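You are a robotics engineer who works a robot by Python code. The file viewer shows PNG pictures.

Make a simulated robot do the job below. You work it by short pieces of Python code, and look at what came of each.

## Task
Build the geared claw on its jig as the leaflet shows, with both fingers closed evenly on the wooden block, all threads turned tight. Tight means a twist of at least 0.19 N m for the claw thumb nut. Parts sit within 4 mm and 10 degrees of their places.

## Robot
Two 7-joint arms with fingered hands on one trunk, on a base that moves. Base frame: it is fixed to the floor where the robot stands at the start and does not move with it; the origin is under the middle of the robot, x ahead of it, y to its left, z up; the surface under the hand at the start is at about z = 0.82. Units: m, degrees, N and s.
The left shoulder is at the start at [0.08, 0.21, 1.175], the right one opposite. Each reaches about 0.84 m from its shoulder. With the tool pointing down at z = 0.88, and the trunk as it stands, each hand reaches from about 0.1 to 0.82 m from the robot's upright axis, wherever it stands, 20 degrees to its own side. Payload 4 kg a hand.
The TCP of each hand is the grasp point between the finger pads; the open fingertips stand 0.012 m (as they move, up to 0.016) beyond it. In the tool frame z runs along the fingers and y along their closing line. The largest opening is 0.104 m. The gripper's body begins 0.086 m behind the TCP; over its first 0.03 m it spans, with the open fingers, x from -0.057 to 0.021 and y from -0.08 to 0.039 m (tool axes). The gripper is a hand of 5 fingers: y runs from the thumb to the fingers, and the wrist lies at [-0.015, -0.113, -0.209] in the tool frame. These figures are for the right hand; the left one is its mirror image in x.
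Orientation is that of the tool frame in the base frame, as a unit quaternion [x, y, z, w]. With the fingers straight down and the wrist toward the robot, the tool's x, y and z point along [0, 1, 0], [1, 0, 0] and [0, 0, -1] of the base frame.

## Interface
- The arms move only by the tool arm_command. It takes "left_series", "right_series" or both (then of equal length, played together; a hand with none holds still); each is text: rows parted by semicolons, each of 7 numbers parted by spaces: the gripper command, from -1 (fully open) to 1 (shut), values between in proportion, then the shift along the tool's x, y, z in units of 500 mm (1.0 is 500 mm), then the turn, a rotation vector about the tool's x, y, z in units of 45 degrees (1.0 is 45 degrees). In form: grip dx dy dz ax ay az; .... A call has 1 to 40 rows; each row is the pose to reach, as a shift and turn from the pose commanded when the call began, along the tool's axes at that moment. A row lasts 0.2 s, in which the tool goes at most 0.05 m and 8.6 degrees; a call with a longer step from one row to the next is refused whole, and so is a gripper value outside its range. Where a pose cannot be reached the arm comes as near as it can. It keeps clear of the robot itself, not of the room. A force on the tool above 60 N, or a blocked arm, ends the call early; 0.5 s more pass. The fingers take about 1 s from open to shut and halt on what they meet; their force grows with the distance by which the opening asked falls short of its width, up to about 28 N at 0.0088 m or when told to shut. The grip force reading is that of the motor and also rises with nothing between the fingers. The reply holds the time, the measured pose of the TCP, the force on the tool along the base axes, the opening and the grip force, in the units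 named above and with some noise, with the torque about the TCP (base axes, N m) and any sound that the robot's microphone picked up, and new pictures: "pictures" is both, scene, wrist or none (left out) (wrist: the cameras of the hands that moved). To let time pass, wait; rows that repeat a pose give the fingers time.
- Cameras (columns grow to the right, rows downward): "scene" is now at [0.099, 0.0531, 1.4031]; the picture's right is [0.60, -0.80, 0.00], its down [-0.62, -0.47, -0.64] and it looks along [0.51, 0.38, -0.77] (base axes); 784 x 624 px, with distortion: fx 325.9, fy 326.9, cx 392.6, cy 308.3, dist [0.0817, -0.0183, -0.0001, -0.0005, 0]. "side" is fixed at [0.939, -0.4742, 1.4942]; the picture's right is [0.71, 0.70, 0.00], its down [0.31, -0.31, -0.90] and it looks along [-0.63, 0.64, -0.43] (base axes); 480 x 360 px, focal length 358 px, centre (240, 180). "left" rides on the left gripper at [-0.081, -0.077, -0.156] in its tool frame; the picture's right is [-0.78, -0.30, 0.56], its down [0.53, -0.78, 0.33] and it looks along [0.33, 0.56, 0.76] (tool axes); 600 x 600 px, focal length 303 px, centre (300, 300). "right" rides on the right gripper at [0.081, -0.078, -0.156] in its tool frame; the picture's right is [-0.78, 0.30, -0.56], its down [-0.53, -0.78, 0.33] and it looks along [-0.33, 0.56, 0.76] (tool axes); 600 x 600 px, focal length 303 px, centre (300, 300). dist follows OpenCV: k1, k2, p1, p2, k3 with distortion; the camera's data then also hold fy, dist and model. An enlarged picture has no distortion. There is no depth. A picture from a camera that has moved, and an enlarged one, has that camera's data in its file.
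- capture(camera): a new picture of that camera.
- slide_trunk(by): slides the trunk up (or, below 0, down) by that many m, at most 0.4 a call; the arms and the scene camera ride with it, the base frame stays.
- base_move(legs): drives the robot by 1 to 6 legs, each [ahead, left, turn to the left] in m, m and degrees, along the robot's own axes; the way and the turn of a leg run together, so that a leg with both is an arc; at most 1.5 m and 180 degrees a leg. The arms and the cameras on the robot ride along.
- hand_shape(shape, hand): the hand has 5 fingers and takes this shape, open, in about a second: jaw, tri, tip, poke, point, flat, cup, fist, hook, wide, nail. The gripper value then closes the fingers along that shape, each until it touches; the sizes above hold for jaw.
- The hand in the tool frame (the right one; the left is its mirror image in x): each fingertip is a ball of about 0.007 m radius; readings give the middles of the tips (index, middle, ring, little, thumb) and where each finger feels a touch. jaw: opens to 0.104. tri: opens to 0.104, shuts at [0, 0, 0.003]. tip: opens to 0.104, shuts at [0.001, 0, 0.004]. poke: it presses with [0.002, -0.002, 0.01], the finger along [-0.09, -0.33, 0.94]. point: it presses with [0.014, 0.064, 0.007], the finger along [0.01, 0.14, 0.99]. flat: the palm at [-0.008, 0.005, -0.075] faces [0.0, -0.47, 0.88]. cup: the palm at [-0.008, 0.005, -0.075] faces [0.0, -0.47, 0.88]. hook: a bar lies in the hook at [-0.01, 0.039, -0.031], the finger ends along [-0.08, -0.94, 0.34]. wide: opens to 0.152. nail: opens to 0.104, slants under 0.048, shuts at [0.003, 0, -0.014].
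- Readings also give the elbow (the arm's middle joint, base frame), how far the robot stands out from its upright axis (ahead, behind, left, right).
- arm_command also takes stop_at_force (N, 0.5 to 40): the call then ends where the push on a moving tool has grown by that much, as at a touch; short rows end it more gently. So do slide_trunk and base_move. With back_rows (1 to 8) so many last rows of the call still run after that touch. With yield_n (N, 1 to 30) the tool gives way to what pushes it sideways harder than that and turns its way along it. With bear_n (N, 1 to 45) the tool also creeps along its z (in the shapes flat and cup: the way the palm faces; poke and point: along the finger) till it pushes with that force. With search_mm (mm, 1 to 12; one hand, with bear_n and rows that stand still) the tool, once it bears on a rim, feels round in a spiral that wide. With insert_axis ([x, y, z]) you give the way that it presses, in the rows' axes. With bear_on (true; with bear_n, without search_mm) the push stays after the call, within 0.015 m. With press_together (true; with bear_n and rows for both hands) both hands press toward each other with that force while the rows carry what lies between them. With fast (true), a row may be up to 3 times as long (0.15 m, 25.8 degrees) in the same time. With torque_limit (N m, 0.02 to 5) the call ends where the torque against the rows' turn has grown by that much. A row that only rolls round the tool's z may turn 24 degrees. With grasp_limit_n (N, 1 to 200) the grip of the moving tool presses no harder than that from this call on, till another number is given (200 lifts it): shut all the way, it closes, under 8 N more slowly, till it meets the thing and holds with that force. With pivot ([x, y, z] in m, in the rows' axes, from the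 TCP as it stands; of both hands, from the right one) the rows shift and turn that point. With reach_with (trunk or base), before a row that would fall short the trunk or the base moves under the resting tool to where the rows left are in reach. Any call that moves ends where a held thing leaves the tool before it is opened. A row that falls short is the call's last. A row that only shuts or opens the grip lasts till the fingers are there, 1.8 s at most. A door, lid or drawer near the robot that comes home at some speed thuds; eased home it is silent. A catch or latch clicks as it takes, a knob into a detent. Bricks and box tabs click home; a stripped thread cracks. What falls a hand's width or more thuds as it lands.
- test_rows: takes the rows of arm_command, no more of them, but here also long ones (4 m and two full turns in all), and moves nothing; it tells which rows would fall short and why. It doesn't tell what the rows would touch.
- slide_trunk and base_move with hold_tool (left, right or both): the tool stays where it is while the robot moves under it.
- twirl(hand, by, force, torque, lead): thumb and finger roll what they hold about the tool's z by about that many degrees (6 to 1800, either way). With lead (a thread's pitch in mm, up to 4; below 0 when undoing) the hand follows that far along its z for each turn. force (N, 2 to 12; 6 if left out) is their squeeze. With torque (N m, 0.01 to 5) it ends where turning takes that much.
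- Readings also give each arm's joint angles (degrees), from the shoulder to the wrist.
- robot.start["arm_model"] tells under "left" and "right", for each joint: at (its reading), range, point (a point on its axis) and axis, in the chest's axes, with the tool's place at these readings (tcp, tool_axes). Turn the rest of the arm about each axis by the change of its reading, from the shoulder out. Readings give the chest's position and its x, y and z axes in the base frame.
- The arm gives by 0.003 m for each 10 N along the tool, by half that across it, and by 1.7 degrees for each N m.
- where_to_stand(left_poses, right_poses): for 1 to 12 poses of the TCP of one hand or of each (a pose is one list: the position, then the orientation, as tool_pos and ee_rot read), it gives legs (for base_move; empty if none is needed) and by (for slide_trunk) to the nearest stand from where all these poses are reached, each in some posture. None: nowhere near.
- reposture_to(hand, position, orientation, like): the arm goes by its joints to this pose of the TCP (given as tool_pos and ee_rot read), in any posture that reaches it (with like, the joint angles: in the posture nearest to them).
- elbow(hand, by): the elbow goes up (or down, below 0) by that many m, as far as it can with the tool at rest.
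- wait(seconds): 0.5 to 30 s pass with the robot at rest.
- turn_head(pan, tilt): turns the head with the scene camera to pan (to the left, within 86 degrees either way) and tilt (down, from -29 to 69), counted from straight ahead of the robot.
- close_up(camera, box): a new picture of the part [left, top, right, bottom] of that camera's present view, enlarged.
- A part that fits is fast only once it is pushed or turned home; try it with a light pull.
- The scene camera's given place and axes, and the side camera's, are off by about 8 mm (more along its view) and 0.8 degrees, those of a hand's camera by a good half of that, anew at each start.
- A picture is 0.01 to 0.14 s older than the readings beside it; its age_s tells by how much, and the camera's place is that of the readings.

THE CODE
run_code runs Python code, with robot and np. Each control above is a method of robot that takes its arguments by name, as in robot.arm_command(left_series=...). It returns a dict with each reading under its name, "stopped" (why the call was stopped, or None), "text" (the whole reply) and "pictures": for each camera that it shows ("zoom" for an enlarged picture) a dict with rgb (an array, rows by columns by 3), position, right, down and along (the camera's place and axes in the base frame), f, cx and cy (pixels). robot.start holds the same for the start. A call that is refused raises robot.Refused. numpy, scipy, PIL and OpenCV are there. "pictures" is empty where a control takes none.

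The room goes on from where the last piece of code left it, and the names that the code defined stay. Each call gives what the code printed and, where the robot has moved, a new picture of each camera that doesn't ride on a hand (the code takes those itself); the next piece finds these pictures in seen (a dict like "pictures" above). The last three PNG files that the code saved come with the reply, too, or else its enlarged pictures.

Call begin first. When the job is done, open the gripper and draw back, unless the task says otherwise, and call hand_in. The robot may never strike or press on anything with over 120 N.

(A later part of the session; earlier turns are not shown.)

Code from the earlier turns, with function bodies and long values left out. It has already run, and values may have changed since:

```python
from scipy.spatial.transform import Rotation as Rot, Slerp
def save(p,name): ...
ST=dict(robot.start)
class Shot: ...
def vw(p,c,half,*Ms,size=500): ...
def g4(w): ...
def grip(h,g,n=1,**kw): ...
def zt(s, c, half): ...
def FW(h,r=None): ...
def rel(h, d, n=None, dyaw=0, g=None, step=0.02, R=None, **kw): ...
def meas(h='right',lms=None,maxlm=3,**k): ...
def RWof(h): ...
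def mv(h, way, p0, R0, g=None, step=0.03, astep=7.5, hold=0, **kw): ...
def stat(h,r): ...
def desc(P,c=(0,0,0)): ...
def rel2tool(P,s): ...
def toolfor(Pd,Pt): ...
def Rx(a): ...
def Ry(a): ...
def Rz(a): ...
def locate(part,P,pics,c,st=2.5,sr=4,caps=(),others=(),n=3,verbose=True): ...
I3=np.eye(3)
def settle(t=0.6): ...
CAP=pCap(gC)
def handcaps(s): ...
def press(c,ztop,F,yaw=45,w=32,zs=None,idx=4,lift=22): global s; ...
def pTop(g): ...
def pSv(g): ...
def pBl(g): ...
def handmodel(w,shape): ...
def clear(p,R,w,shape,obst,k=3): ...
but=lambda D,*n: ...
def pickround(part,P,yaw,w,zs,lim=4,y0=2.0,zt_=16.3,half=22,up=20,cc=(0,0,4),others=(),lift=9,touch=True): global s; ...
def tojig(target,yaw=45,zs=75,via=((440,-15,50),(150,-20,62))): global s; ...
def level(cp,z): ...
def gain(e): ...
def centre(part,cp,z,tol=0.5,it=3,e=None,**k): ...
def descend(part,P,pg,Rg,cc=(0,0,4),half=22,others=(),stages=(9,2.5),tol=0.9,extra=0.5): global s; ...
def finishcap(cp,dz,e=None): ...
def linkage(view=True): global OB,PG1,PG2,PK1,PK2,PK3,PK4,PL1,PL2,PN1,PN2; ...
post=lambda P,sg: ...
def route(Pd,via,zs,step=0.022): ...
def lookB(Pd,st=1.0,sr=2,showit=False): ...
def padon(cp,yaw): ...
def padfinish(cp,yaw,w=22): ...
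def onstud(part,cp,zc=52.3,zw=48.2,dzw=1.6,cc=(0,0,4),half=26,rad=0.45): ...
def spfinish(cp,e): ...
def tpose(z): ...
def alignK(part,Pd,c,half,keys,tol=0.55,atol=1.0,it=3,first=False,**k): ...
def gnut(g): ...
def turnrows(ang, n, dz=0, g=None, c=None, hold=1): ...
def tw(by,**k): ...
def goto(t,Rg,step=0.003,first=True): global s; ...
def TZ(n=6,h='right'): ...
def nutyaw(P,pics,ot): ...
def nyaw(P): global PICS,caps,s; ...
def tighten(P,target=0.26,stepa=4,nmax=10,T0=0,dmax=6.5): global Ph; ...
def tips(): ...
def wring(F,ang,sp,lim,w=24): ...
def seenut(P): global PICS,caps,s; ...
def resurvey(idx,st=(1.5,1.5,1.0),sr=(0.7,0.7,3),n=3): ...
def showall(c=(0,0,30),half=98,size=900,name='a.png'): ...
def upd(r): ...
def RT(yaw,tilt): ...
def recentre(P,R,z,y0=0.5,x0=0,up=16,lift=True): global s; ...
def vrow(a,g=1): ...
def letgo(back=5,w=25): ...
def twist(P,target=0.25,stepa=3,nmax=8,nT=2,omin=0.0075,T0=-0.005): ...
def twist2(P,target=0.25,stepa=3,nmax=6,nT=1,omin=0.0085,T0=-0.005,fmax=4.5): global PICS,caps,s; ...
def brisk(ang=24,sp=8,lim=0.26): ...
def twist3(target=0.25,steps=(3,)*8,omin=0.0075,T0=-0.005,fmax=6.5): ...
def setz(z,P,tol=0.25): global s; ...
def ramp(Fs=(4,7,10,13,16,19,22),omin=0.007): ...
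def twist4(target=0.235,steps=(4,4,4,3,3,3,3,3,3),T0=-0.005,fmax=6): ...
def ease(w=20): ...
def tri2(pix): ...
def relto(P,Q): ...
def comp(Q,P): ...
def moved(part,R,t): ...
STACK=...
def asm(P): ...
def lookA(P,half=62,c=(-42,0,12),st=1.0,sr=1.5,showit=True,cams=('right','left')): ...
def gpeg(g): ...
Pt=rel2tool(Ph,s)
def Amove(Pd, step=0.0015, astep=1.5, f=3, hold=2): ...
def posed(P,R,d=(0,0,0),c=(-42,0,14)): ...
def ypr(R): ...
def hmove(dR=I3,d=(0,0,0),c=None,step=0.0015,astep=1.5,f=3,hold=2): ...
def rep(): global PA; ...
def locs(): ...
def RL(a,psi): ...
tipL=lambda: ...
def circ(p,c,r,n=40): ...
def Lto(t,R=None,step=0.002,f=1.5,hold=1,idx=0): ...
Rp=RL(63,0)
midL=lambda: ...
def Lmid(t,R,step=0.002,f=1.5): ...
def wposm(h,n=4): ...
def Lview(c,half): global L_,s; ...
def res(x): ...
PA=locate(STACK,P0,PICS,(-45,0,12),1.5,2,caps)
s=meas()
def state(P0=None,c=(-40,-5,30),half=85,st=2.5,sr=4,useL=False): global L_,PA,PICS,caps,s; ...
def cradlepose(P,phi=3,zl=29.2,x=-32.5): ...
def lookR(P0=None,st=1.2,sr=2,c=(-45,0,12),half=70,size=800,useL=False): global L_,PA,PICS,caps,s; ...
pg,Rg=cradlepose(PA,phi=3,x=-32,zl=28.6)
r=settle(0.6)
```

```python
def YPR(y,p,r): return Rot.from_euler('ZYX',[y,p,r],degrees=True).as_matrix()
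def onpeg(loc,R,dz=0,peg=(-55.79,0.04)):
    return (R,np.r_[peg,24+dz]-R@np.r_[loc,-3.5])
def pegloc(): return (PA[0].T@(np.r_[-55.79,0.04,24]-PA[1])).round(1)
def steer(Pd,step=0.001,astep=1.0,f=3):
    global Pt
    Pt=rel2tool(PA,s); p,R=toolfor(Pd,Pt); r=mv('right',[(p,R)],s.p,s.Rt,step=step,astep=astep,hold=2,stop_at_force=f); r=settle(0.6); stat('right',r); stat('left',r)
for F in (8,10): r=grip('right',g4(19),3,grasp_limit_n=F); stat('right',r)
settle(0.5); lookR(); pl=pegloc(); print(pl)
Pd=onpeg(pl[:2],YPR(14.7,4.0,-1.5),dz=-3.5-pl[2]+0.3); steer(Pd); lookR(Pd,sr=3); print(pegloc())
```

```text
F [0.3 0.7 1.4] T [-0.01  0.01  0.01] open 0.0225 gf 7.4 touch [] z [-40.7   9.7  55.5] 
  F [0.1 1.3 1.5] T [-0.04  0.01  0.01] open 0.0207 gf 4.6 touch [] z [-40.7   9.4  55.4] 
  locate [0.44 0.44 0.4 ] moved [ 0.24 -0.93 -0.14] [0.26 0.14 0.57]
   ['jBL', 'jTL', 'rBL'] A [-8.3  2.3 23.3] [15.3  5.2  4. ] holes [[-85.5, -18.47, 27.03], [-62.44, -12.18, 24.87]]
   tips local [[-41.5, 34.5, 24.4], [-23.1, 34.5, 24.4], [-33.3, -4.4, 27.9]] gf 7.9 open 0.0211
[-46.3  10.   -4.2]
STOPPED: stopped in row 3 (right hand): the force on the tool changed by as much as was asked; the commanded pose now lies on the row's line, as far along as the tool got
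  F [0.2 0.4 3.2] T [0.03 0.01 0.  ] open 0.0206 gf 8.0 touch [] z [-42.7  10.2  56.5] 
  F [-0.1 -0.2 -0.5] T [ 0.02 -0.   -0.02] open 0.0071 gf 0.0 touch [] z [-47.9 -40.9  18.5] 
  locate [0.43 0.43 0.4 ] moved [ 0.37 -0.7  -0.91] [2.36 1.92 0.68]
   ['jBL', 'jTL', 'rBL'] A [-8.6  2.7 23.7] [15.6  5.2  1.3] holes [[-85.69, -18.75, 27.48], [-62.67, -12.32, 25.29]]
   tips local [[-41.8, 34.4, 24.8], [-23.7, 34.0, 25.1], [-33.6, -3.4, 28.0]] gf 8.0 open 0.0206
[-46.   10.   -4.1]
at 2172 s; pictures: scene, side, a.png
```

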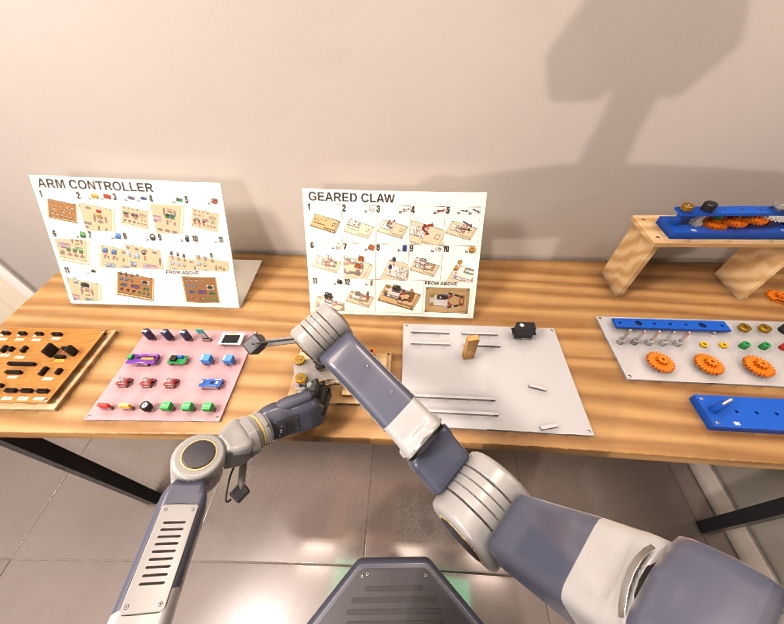

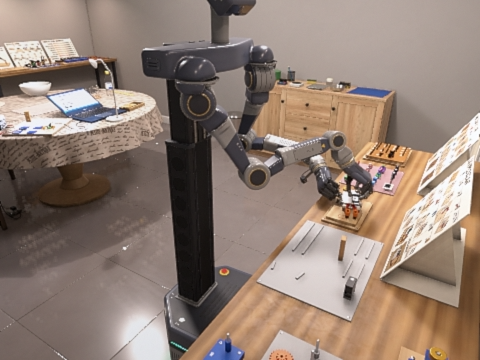

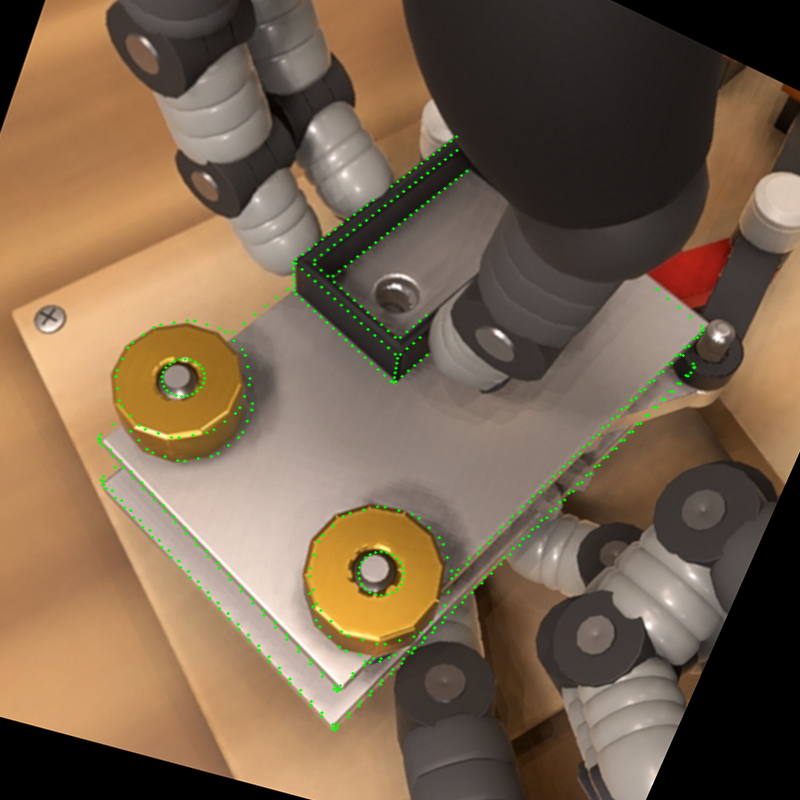

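```python
r=grip('right',g4(19),1,grasp_limit_n=7)
pl=pegloc(); Pd=onpeg((-46.5,3),YPR(8,4.8,-0.5),dz=-3.5-pl[2]+0.2); steer(Pd,step=0.0012,astep=1.2,f=6); lookR(Pd,sr=3,st=2); print(pegloc())
```

```text
STOPPED: stopped in row 7 (right hand): the force on the tool changed by as much as was asked; the commanded pose now lies on the row's line, as far along as the tool got
  F [ 0.4 -0.4  4.9] T [-0.05 -0.02  0.05] open 0.0221 gf 7.2 touch [] z [-41.4  15.3  57.8] 
  F [-0.   0.  -0.3] T [ 0.01 -0.01 -0.02] open 0.0103 gf 0.0 touch [] z [-47.8 -41.   18.6] 
  locate [0.45 0.44 0.17] moved [ 2.01 -2.67 -0.55] [1.16 0.43 5.16]
   ['jBL', 'jTL', 'rBL'] A [-8.   5.1 23.7] [13.3  5.   0.7] holes [[-85.91, -13.19, 27.2], [-62.64, -7.71, 25.11]]
   tips local [[-39.8, 34.8, 25.7], [-22.9, 33.9, 25.3], [-33.4, -3.7, 30.8]] gf 7.2 open 0.0221
[-47.5   6.   -3.9]
at 2175 s; pictures: scene, side, a.png
```

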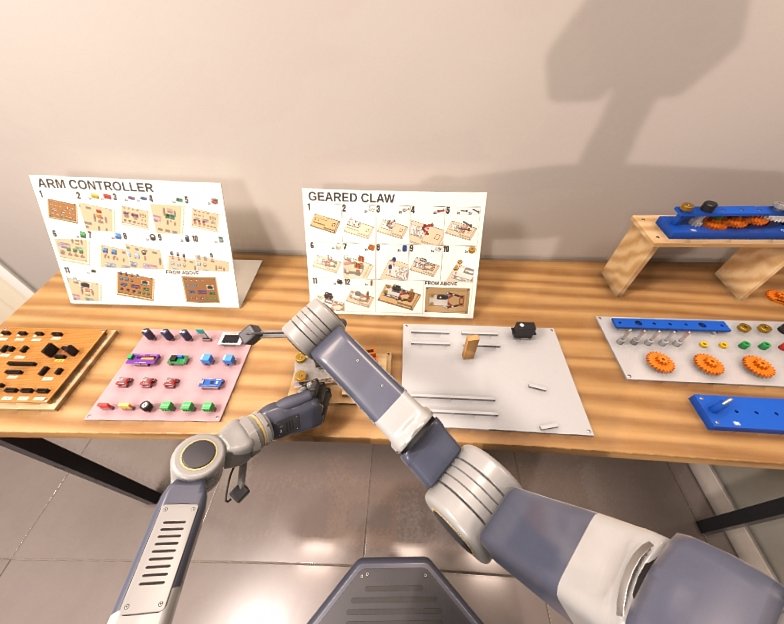

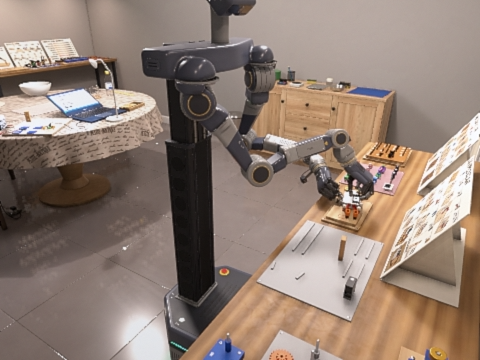

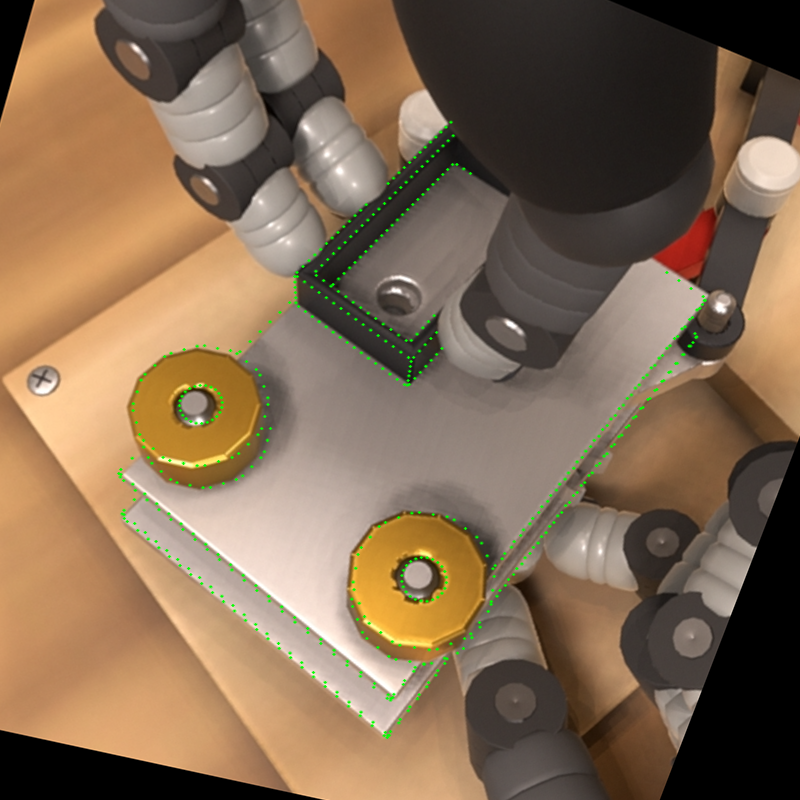

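```python
r=rel('right',[0,0,1.5],n=3,g=g4(27),hold=1); stat('right',r)
r=grip('right',g4(35),3); stat('right',r); r=rel('right',[0,0,30],step=0.004,hold=1); r=settle(0.6); stat('right',r); stat('left',r)
lookR(sr=3,st=2,half=85,c=(-30,0,12)); print(pegloc())
z=robot.close_up(camera='side',box=[315,175,385,230])['pictures']['zoom']; save(z,'b.png')
```

```text
F [ 0.3  0.2 -0.7] T [ 0.    0.02 -0.01] open 0.0272 gf 0.0 touch [] z [-40.8  13.8  56.6] 
  F [-0.2 -0.1  0.1] T [0.   0.   0.03] open 0.0342 gf 0.0 touch [] z [-40.8  13.9  56.7] 
  F [0.1 0.3 0.4] T [-0.02  0.01  0.01] open 0.0342 gf 0.1 touch [] z [-42.7  14.2  86.1] 
  F [-0.3 -0.2 -0.5] T [-0.04 -0.02 -0.01] open 0.0102 gf 0.1 touch [] z [-48.  -40.8  18.4] 
  locate [0.43 0.4  0.4 ] moved [-0.38  0.14  1.17] [ 2.1   0.86 -0.16]
   ['jBL', 'jTL', 'rBL'] A [-8.6  5.7 24.7] [13.3  5.4  3. ] holes [[-86.48, -12.51, 28.71], [-63.23, -7.01, 26.47]]
   tips local [[-42.1, 42.1, 51.0], [-24.2, 40.8, 52.4], [-38.6, -7.9, 58.3]] gf 0.1 open 0.0342
[-46.9   5.1  -5.4]
at 2181 s; pictures: scene, side, a.png, b.png
```

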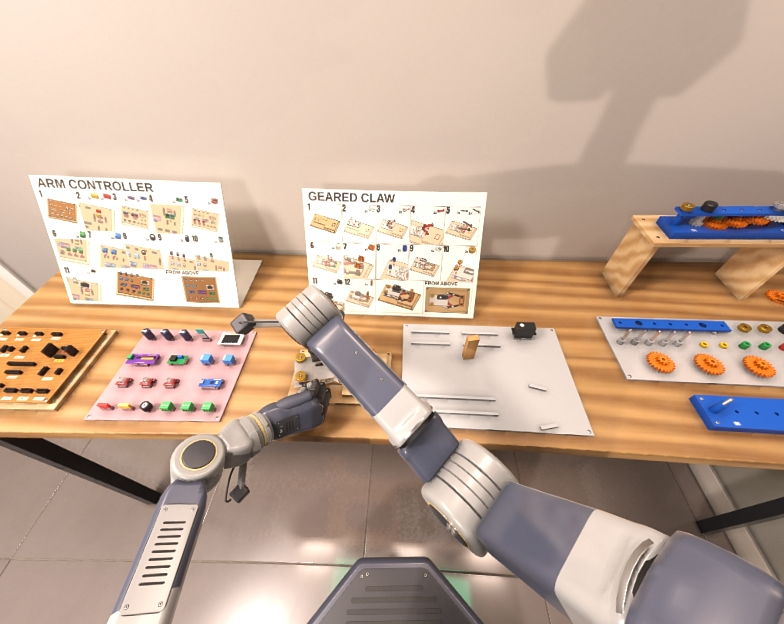

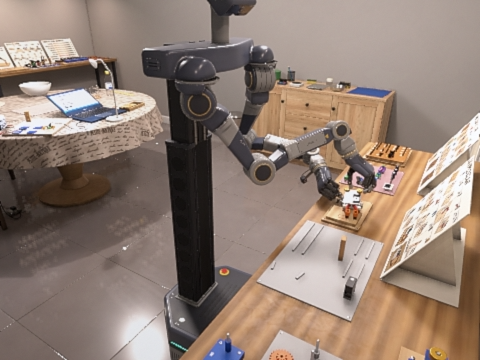

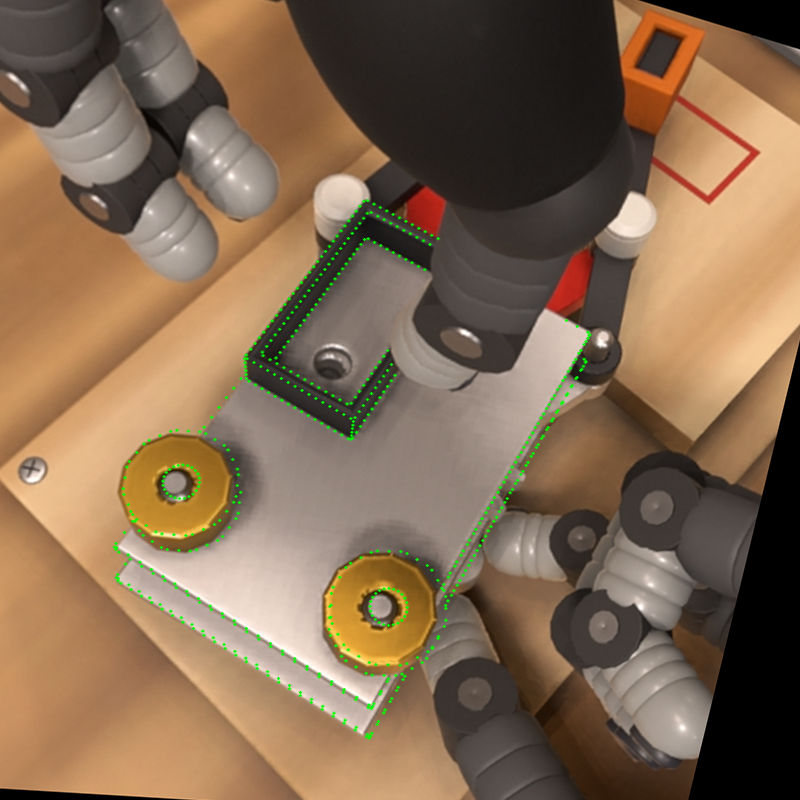

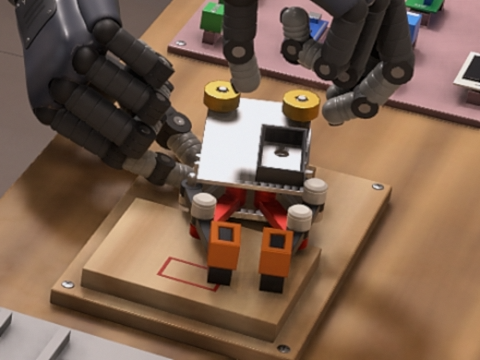

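```python
r=rel('left',[0,-24,0],step=0.0015,hold=1); stat('left',r)
r=rel('left',[-2,0,9],step=0.003,hold=1,g=g4(40)); r=grip('left',g4(40),2); r=settle(0.5); stat('left',r); print((np.array(ST['left_fingertips'])*1000).round(1)[[0,4]])
lookR(sr=3,st=2,half=85,c=(-30,0,12)); print(pegloc()); print([(PA[0]@np.array(q)+PA[1]).round(1) for q in ((-72,-30,-1.75),(-16,-30,-1.75),(8,-30,-3.5))])
L_=Shot('left',pin=False); save(vw(zt(L_,(-45,-25,25),65),(-45,-25,25),62,size=900),'b.png')
```

```text
F [ 0.6 -0.5  0.2] T [-0.02  0.03  0.  ] open 0.0102 gf 0.1 touch [] z [-48.  -64.1  17.9] 
  F [-0.2  0.1 -0.1] T [-0.04 -0.02 -0.01] open 0.0384 gf 0.0 touch [] z [-50.1 -63.4  25.9] 
[[  0.9  28.3   4.1]
 [ -0.3 -28.4   2.3]]
  locate [0.46 0.45 0.37] moved [-0.04 -0.61 -0.44] [ 3.85  0.52 -0.38]
   ['jBL', 'jTL', 'rBL'] A [-8.7  5.9 24.5] [13.3  5.   6.9] holes [[-86.69, -12.06, 28.02], [-63.42, -6.57, 25.94]]
   tips local [[-41.6, 45.2, 48.4], [-23.8, 44.0, 49.8], [-38.1, -4.2, 59.1]] gf 0.2 open 0.0342
[-46.9   4.5  -5.2]
[array([-72.2, -39.5,  25.5]), array([-17.9, -26.6,  20.6]), array([  5.2, -21. ,  16.8])]
at 2187 s; pictures: scene, side, a.png, b.png
```

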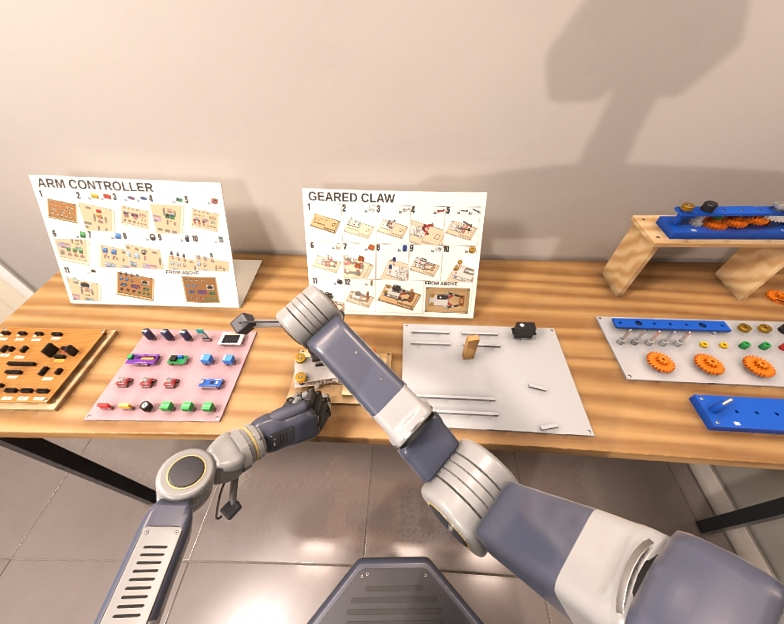

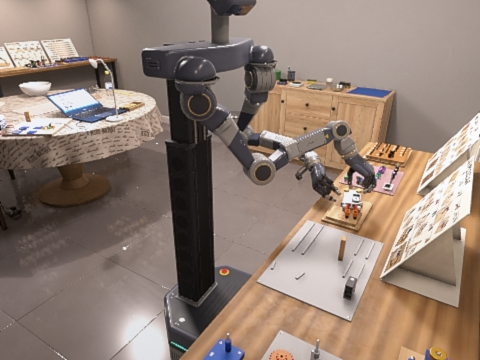

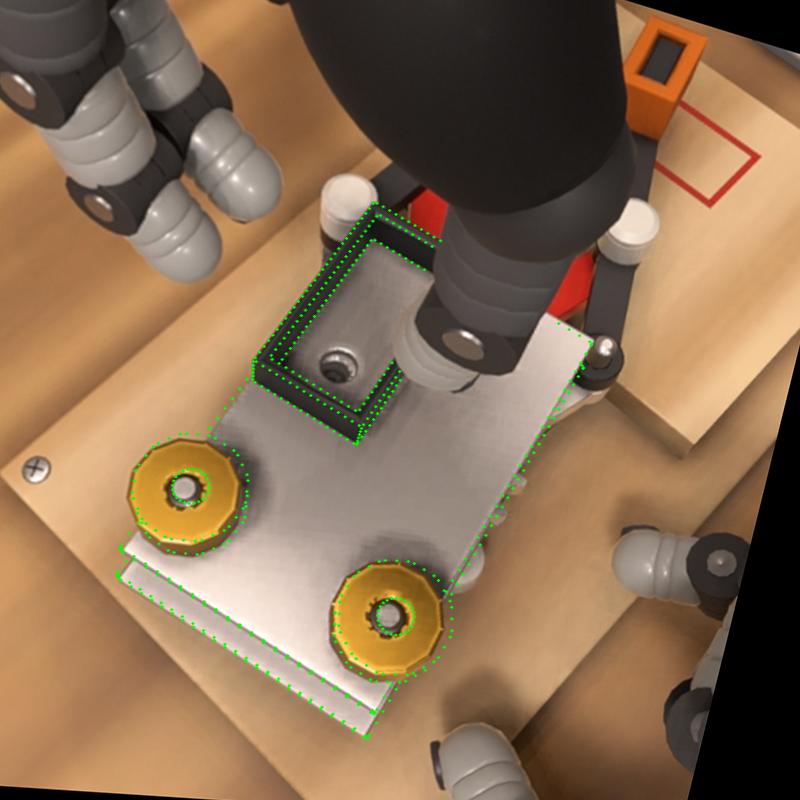

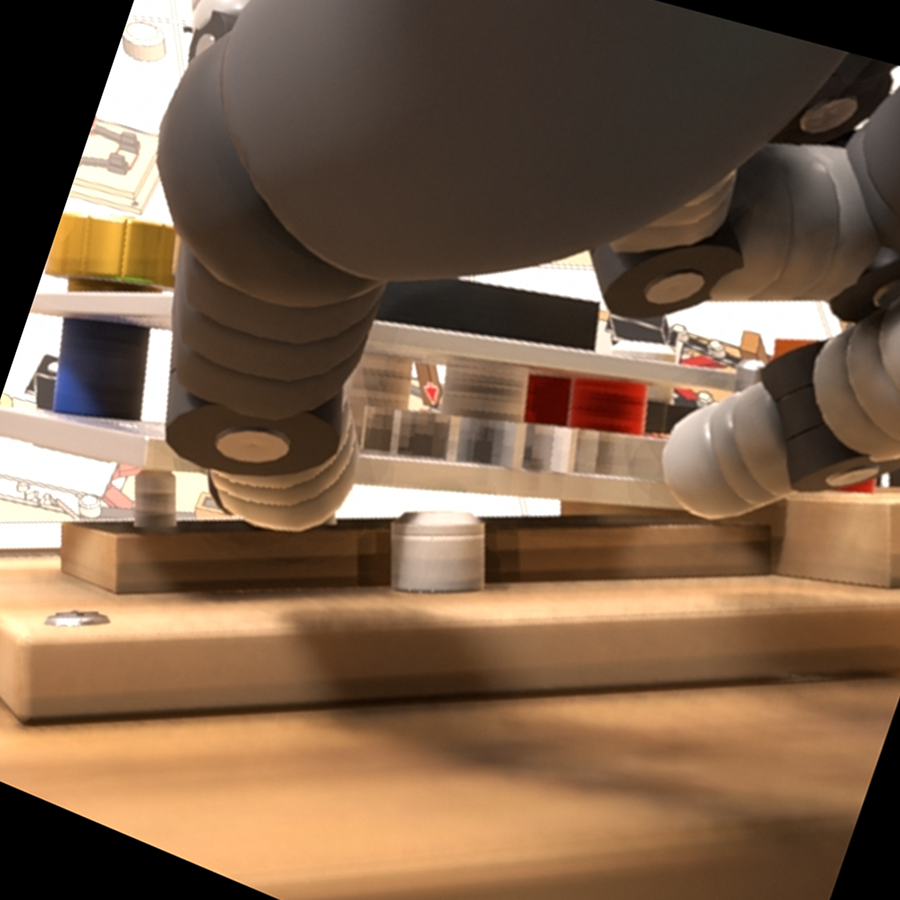

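```python
Rfe=Ry(3.5)@Rp
r=mv('left',[((-52,-57,23.9),Rfe)],wposm('left'),RWof('left'),step=0.002,astep=1.5,hold=1,stop_at_force=2); settle(0.5); stat('left',r)
r=rel('left',[0,10,0],step=0.0006,hold=1,stop_at_force=4); stat('left',r); r=settle(0.5); stat('left',r)
Pg=posed(PA,Rz(-8)@PA[0],c=(-47,4.5,-3.5)); lookR(Pg,sr=(3,3,5),st=2,half=85,c=(-30,0,12)); print(pegloc())
L_=Shot('left',pin=False); save(vw(zt(L_,(-45,-25,25),65),(-45,-25,25),62,size=900),'b.png')
```

```text
F [-0.1 -0.4  0.3] T [-0.04 -0.    0.  ] open 0.0384 gf 0.1 touch [] z [-52.4 -57.7  25.9] 
  F [-0.1 -0.1 -0.4] T [-0.   -0.01  0.03] open 0.0391 gf 0.0 touch [] z [-52.5 -47.4  25.9] 
  F [ 0.3 -0.2  0.4] T [-0.   -0.01 -0.01] open 0.0388 gf 0.0 touch [] z [-52.5 -47.4  25.8] 
  locate [0.42 0.42 0.17] moved [ 0.83  4.87 -0.33] [-2.02  0.22  3.12]
   ['jBL', 'jTL', 'rBL'] A [-7.8  5.2 23.9] [8.2 5.4 4.9] holes [[-87.02, -5.92, 28.04], [-63.37, -2.5, 25.77]]
   tips local [[-46.2, 40.9, 50.1], [-28.4, 41.2, 51.4], [-38.3, -8.3, 59.4]] gf 0.1 open 0.0342
[-48.    1.3  -4.6]
at 2196 s; pictures: scene, side, a.png, b.png
```

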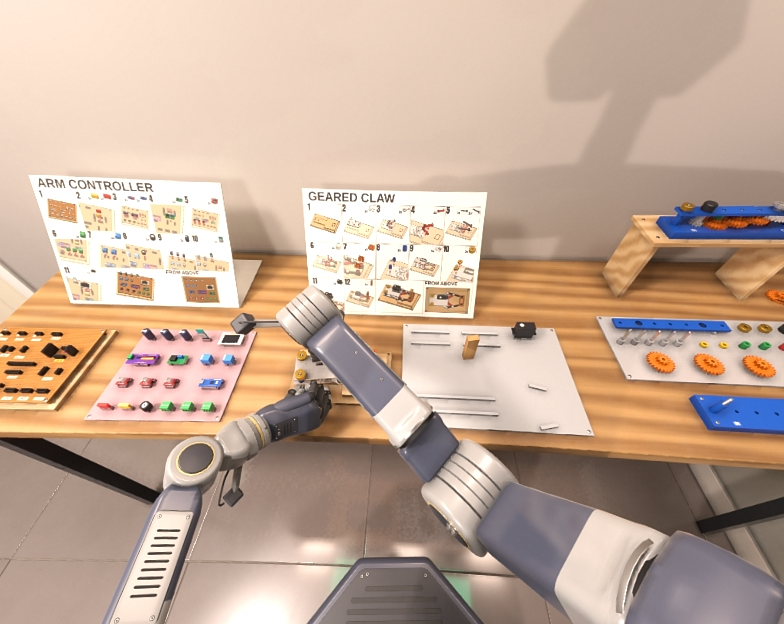

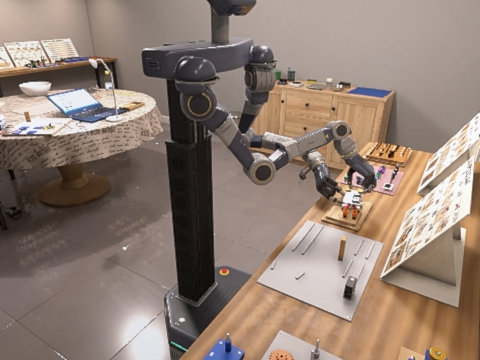

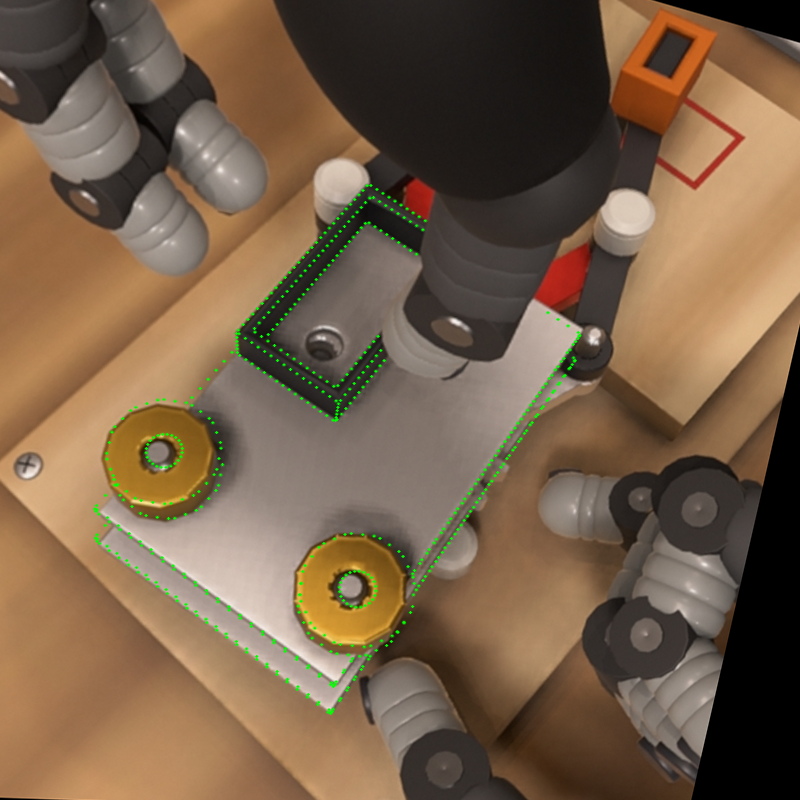

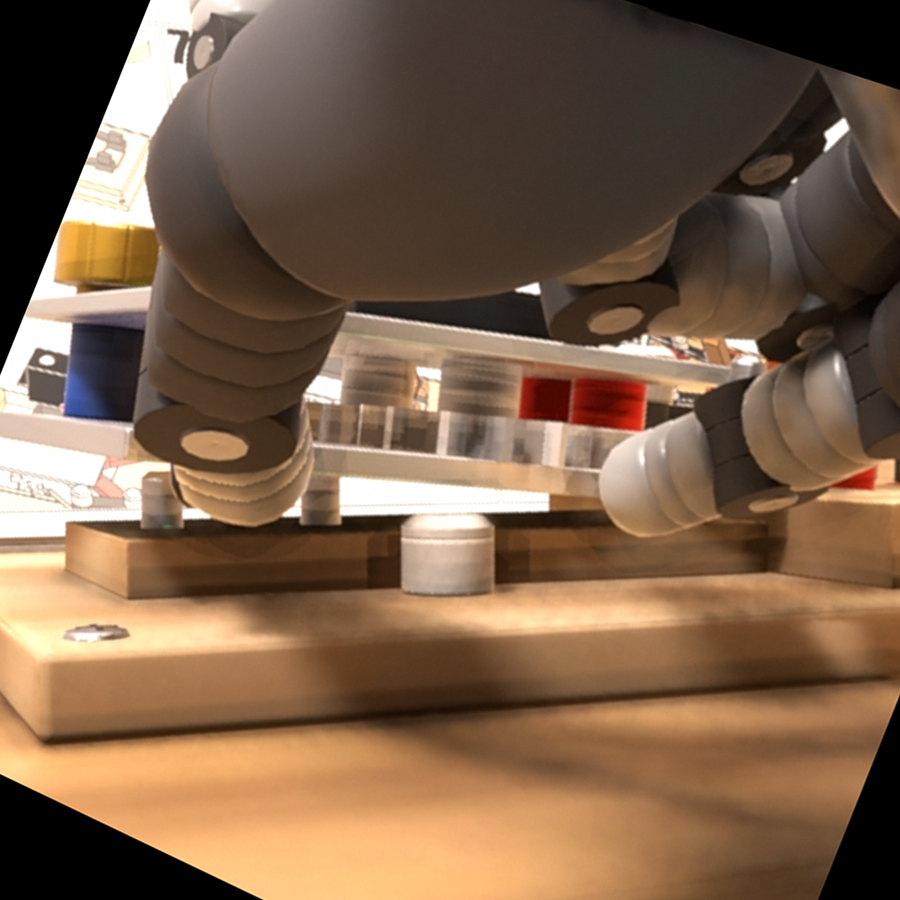

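```python
r=rel('left',[0,5.5,0.3],step=0.0005,hold=1,stop_at_force=4); stat('left',r); r=settle(0.8); stat('left',r)
Pg=posed(PA,Rz(-4)@Rx(-3)@PA[0],c=(5,0,-3.5)); lookR(Pg,sr=(4,3,4),st=2.5,half=85,c=(-30,0,12)); print(pegloc())
L_=Shot('left',pin=False); save(vw(zt(L_,(-45,-25,25),65),(-45,-25,25),62,size=900),'b.png')
```

```text
F [-1.1 -0.4  0.5] T [-0.03  0.05  0.04] open 0.0388 gf 0.0 touch [(4, [6.3, -29.5, 11.6])] z [-51.4 -42.6  25.9] 
  F [-0.2 -0.7  0.2] T [0.   0.02 0.  ] open 0.0386 gf 0.0 touch [(4, [6.2, -29.6, 12.5])] z [-51.3 -42.5  26.1] 
  locate [0.41 0.41 0.4 ] moved [ 0.93 -0.7  -0.28] [-1.21 -1.01  0.77]
   ['jBL', 'jTL', 'rBL'] A [-6.7  5.1 24.2] [4.6 4.9 0.6] holes [[-86.46, -1.22, 27.56], [-62.63, 0.69, 25.5]]
   tips local [[-49.1, 34.5, 52.9], [-31.2, 35.9, 54.1], [-38.0, -14.5, 58.7]] gf 0.0 open 0.0342
[-49.1  -1.2  -4.4]
at 2200 s; pictures: scene, side, a.png, b.png
```

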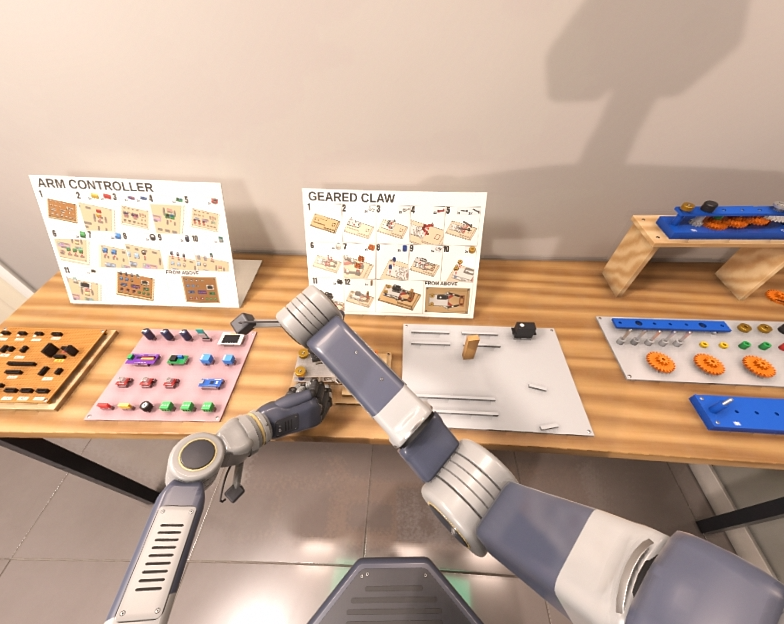

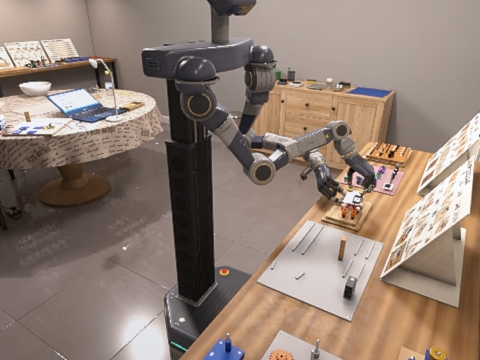

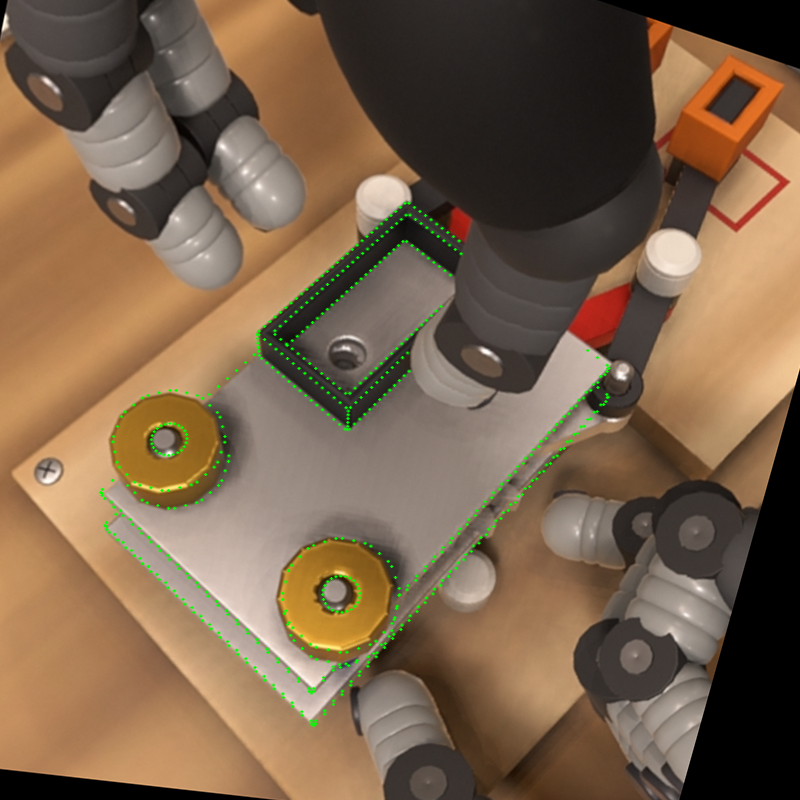

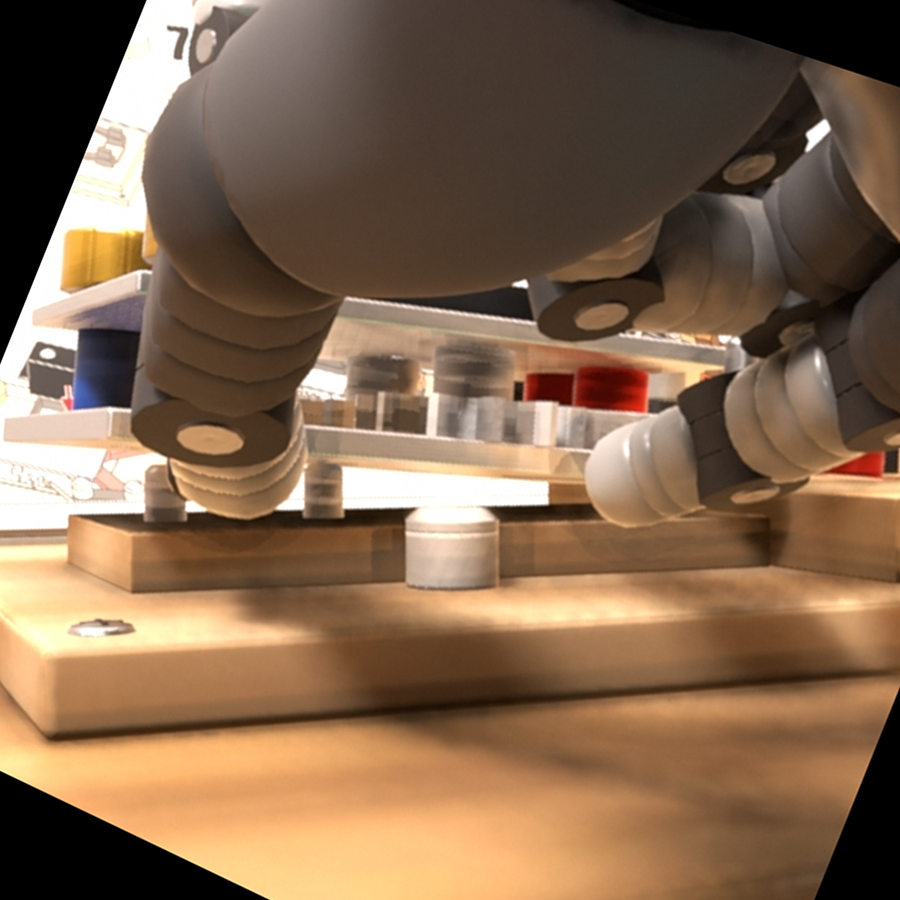

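```python
r=rel('left',[0,-12,0],step=0.002,hold=1); r=grip('left',g4(22),4); settle(0.5)
s=meas(); caps=handcaps(s); PC4=locate(CAP,(I3,np.array([-50,-30.3,8.5])),[zt(s,(-50,-30,14),25)],(0,0,5),(3,0.7,0.01),0.01,caps,[(STACK,PA)]); print(desc(PC4))
r=mv('left',[((PC4[1][0]-1,-50,18.2),Rp)],wposm('left'),RWof('left'),step=0.002,astep=1.5,hold=1,stop_at_force=2); r=settle(0.5); stat('left',r); p_=wposm('left'); print(p_)
r=mv('left',[((PC4[1][0]-1,-46,17.9),Rp),((PC4[1][0]-1,-36.3,17.9),Rp)],p_,RWof('left'),step=0.001,hold=1,stop_at_force=2); r=settle(0.5); stat('left',r); print(wposm('left'))
eL=np.array([0,0,1.0]); Lview((-52,-32,20),34)
```

```text
locate [0.7 0.7 0.7] moved [1.87 0.08 0.  ] [ 0.  0. -0.]
at [-48.13 -30.22   8.5 ] yaw -0.00 up [ 0. -0.  1.]
  F [ 0.   0.2 -0.3] T [-0.02 -0.01 -0.01] open 0.0216 gf 0.0 touch [] z [-47.5 -50.7  17.4] 
[-47.4892 -50.6858  17.4   ]
  F [-0.3 -0.4 -0.2] T [0.03 0.01 0.  ] open 0.0216 gf 0.1 touch [] z [-48.2 -36.3  19.5] 
[-48.1706 -36.4061  19.5   ]
at 2213 s; pictures: scene, side, a.png
```

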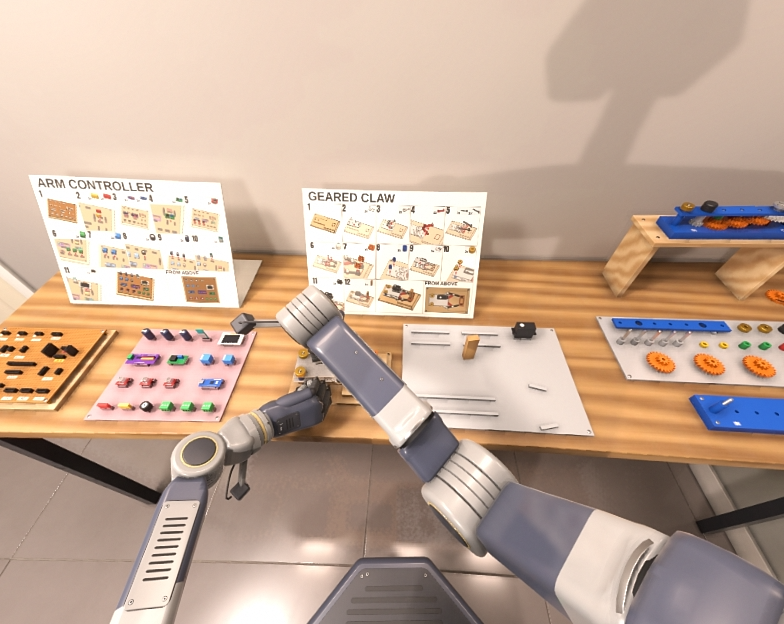

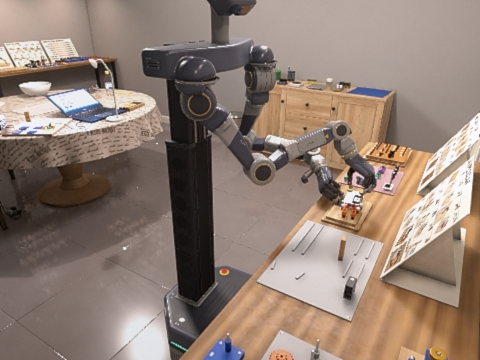

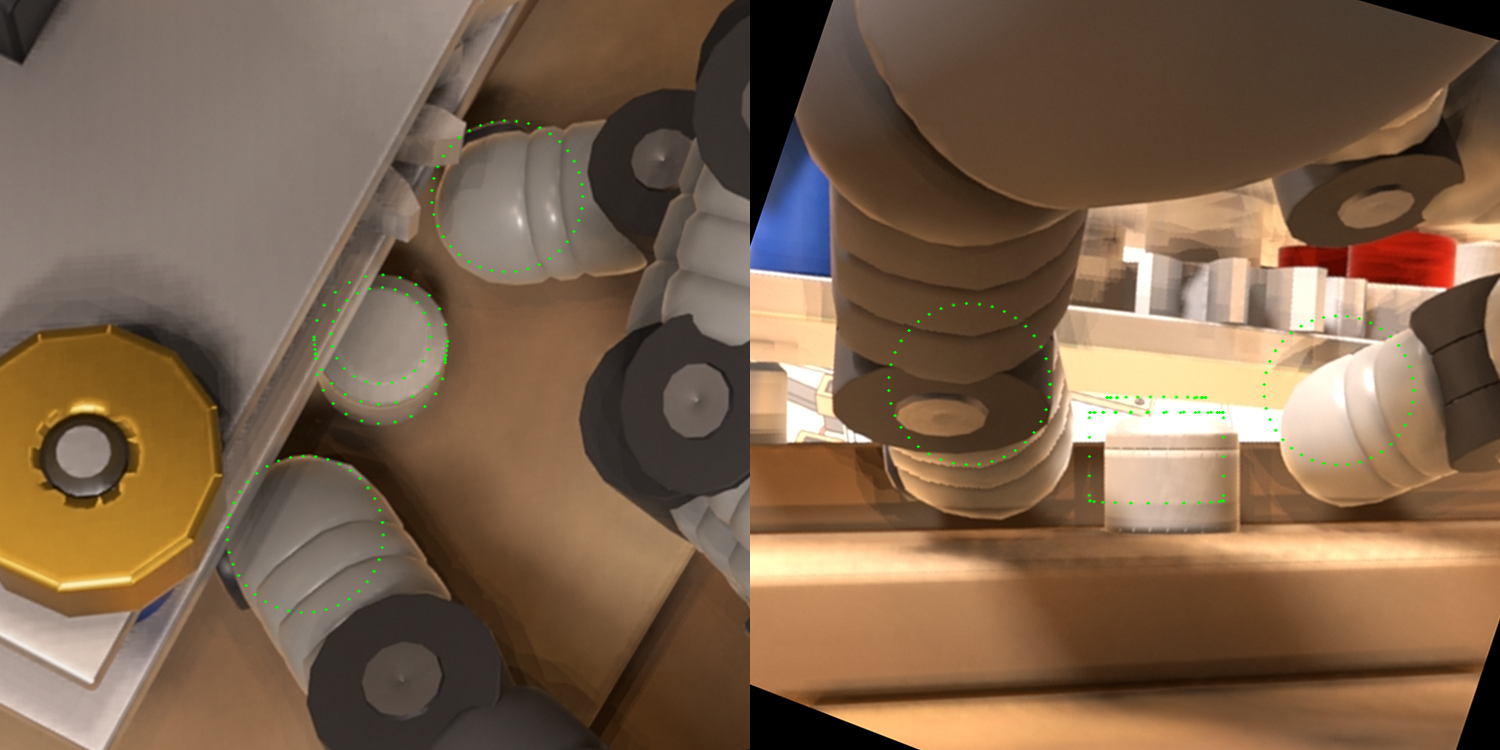

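```python
r=rel('left',[-2,0.7,-1.0],n=3,hold=1); stat('left',r)
r=rel('left',[-20,0,0],step=0.0012,hold=1,stop_at_force=2.5); stat('left',r); settle(0.5); PC4=(I3,PC4[1]+[-18,0,0]); Lview((-70,-32,20),34)
```

```text
F [-0.4  0.5  0.7] T [ 0.01 -0.02 -0.02] open 0.0216 gf 0.1 touch [] z [-51.5 -36.   17.7] 
  F [ 0.3 -0.2 -0.1] T [-0.02  0.    0.  ] open 0.0223 gf 0.1 touch [] z [-71.5 -35.9  16.9]
at 2219 s; pictures: scene, side, a.png
```

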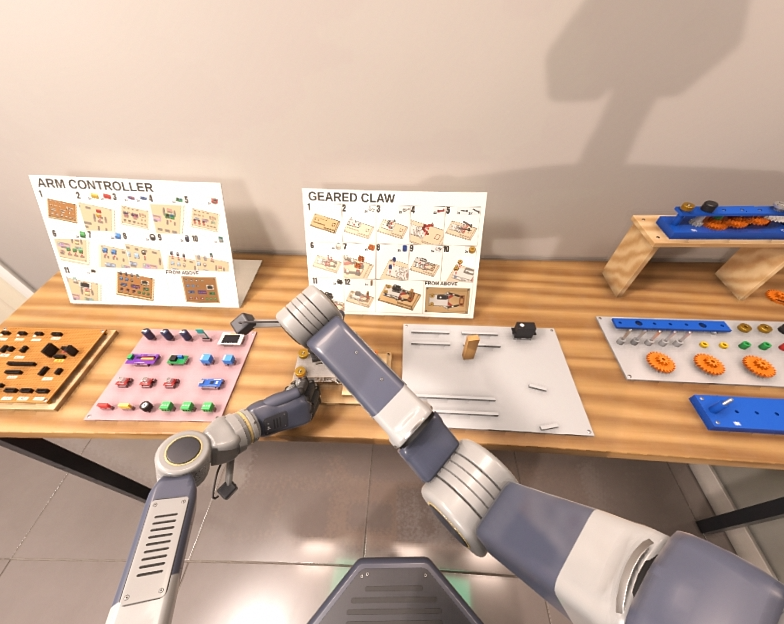

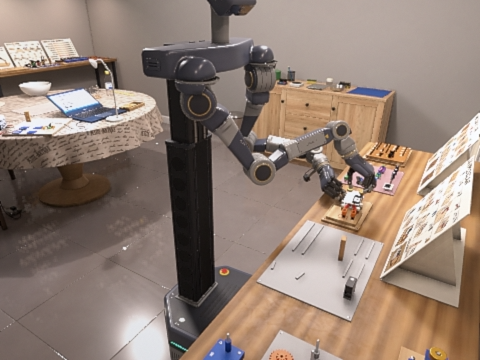

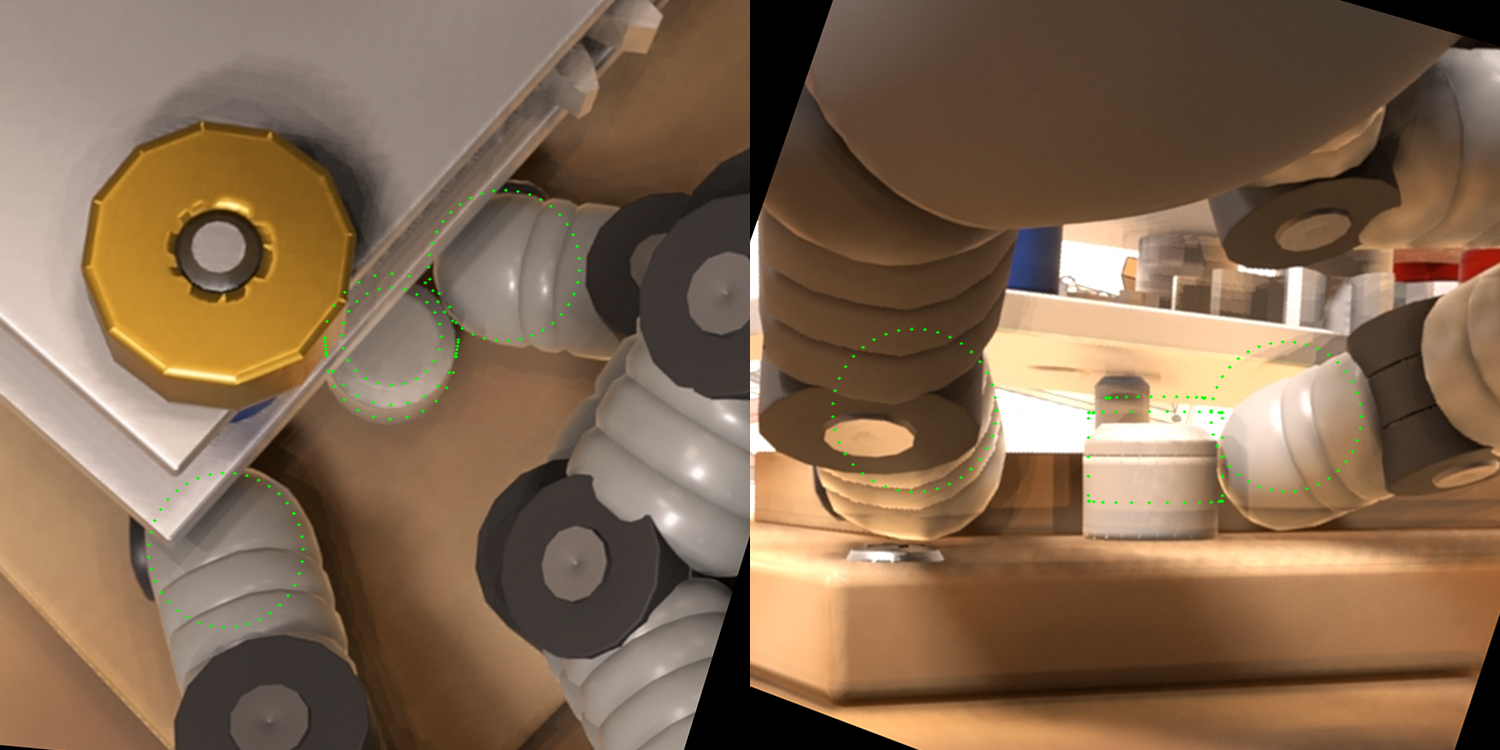

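```python
r=rel('left',[-19.5,0,0.2],step=0.0012,hold=1,stop_at_force=2.5); stat('left',r); settle(0.5)
p_=wposm('left'); R_=RWof('left'); ti=p_+R_@(np.array(ST['left_fingertips'][0])*1000); Rq=Rz(-13)@R_; 
r=mv('left',[(ti+Rz(-13)@(p_-ti)+[2.5,-0.6,0],Rq)],p_,R_,step=0.001,astep=1.5,hold=1,stop_at_force=2.5); r=settle(0.5); stat('left',r)
PC4=(I3,PC4[1]+[-19.5,0,0]); Lview((-88,-32,20),34)
```

```text
F [ 0.1 -0.4 -0.1] T [-0.03  0.02 -0.02] open 0.0228 gf 0.0 touch [] z [-75.7 -34.4  16.5] stopped in row 6 (left hand): the force on the tool changed by as much as was asked; the commanded pose now lies on the row's line, as far along as the tool got
STOPPED: stopped in row 8 (left hand): the force on the tool changed by as much as was asked; the commanded pose now lies on the row's line, as far along as the tool got
  F [-1.2 -2.1  0. ] T [0.04 0.   0.01] open 0.0224 gf 0.1 touch [(4, [2.0, -17.3, 8.0])] z [-74.6 -33.6  17.6]
at 2225 s; pictures: scene, side, a.png
```

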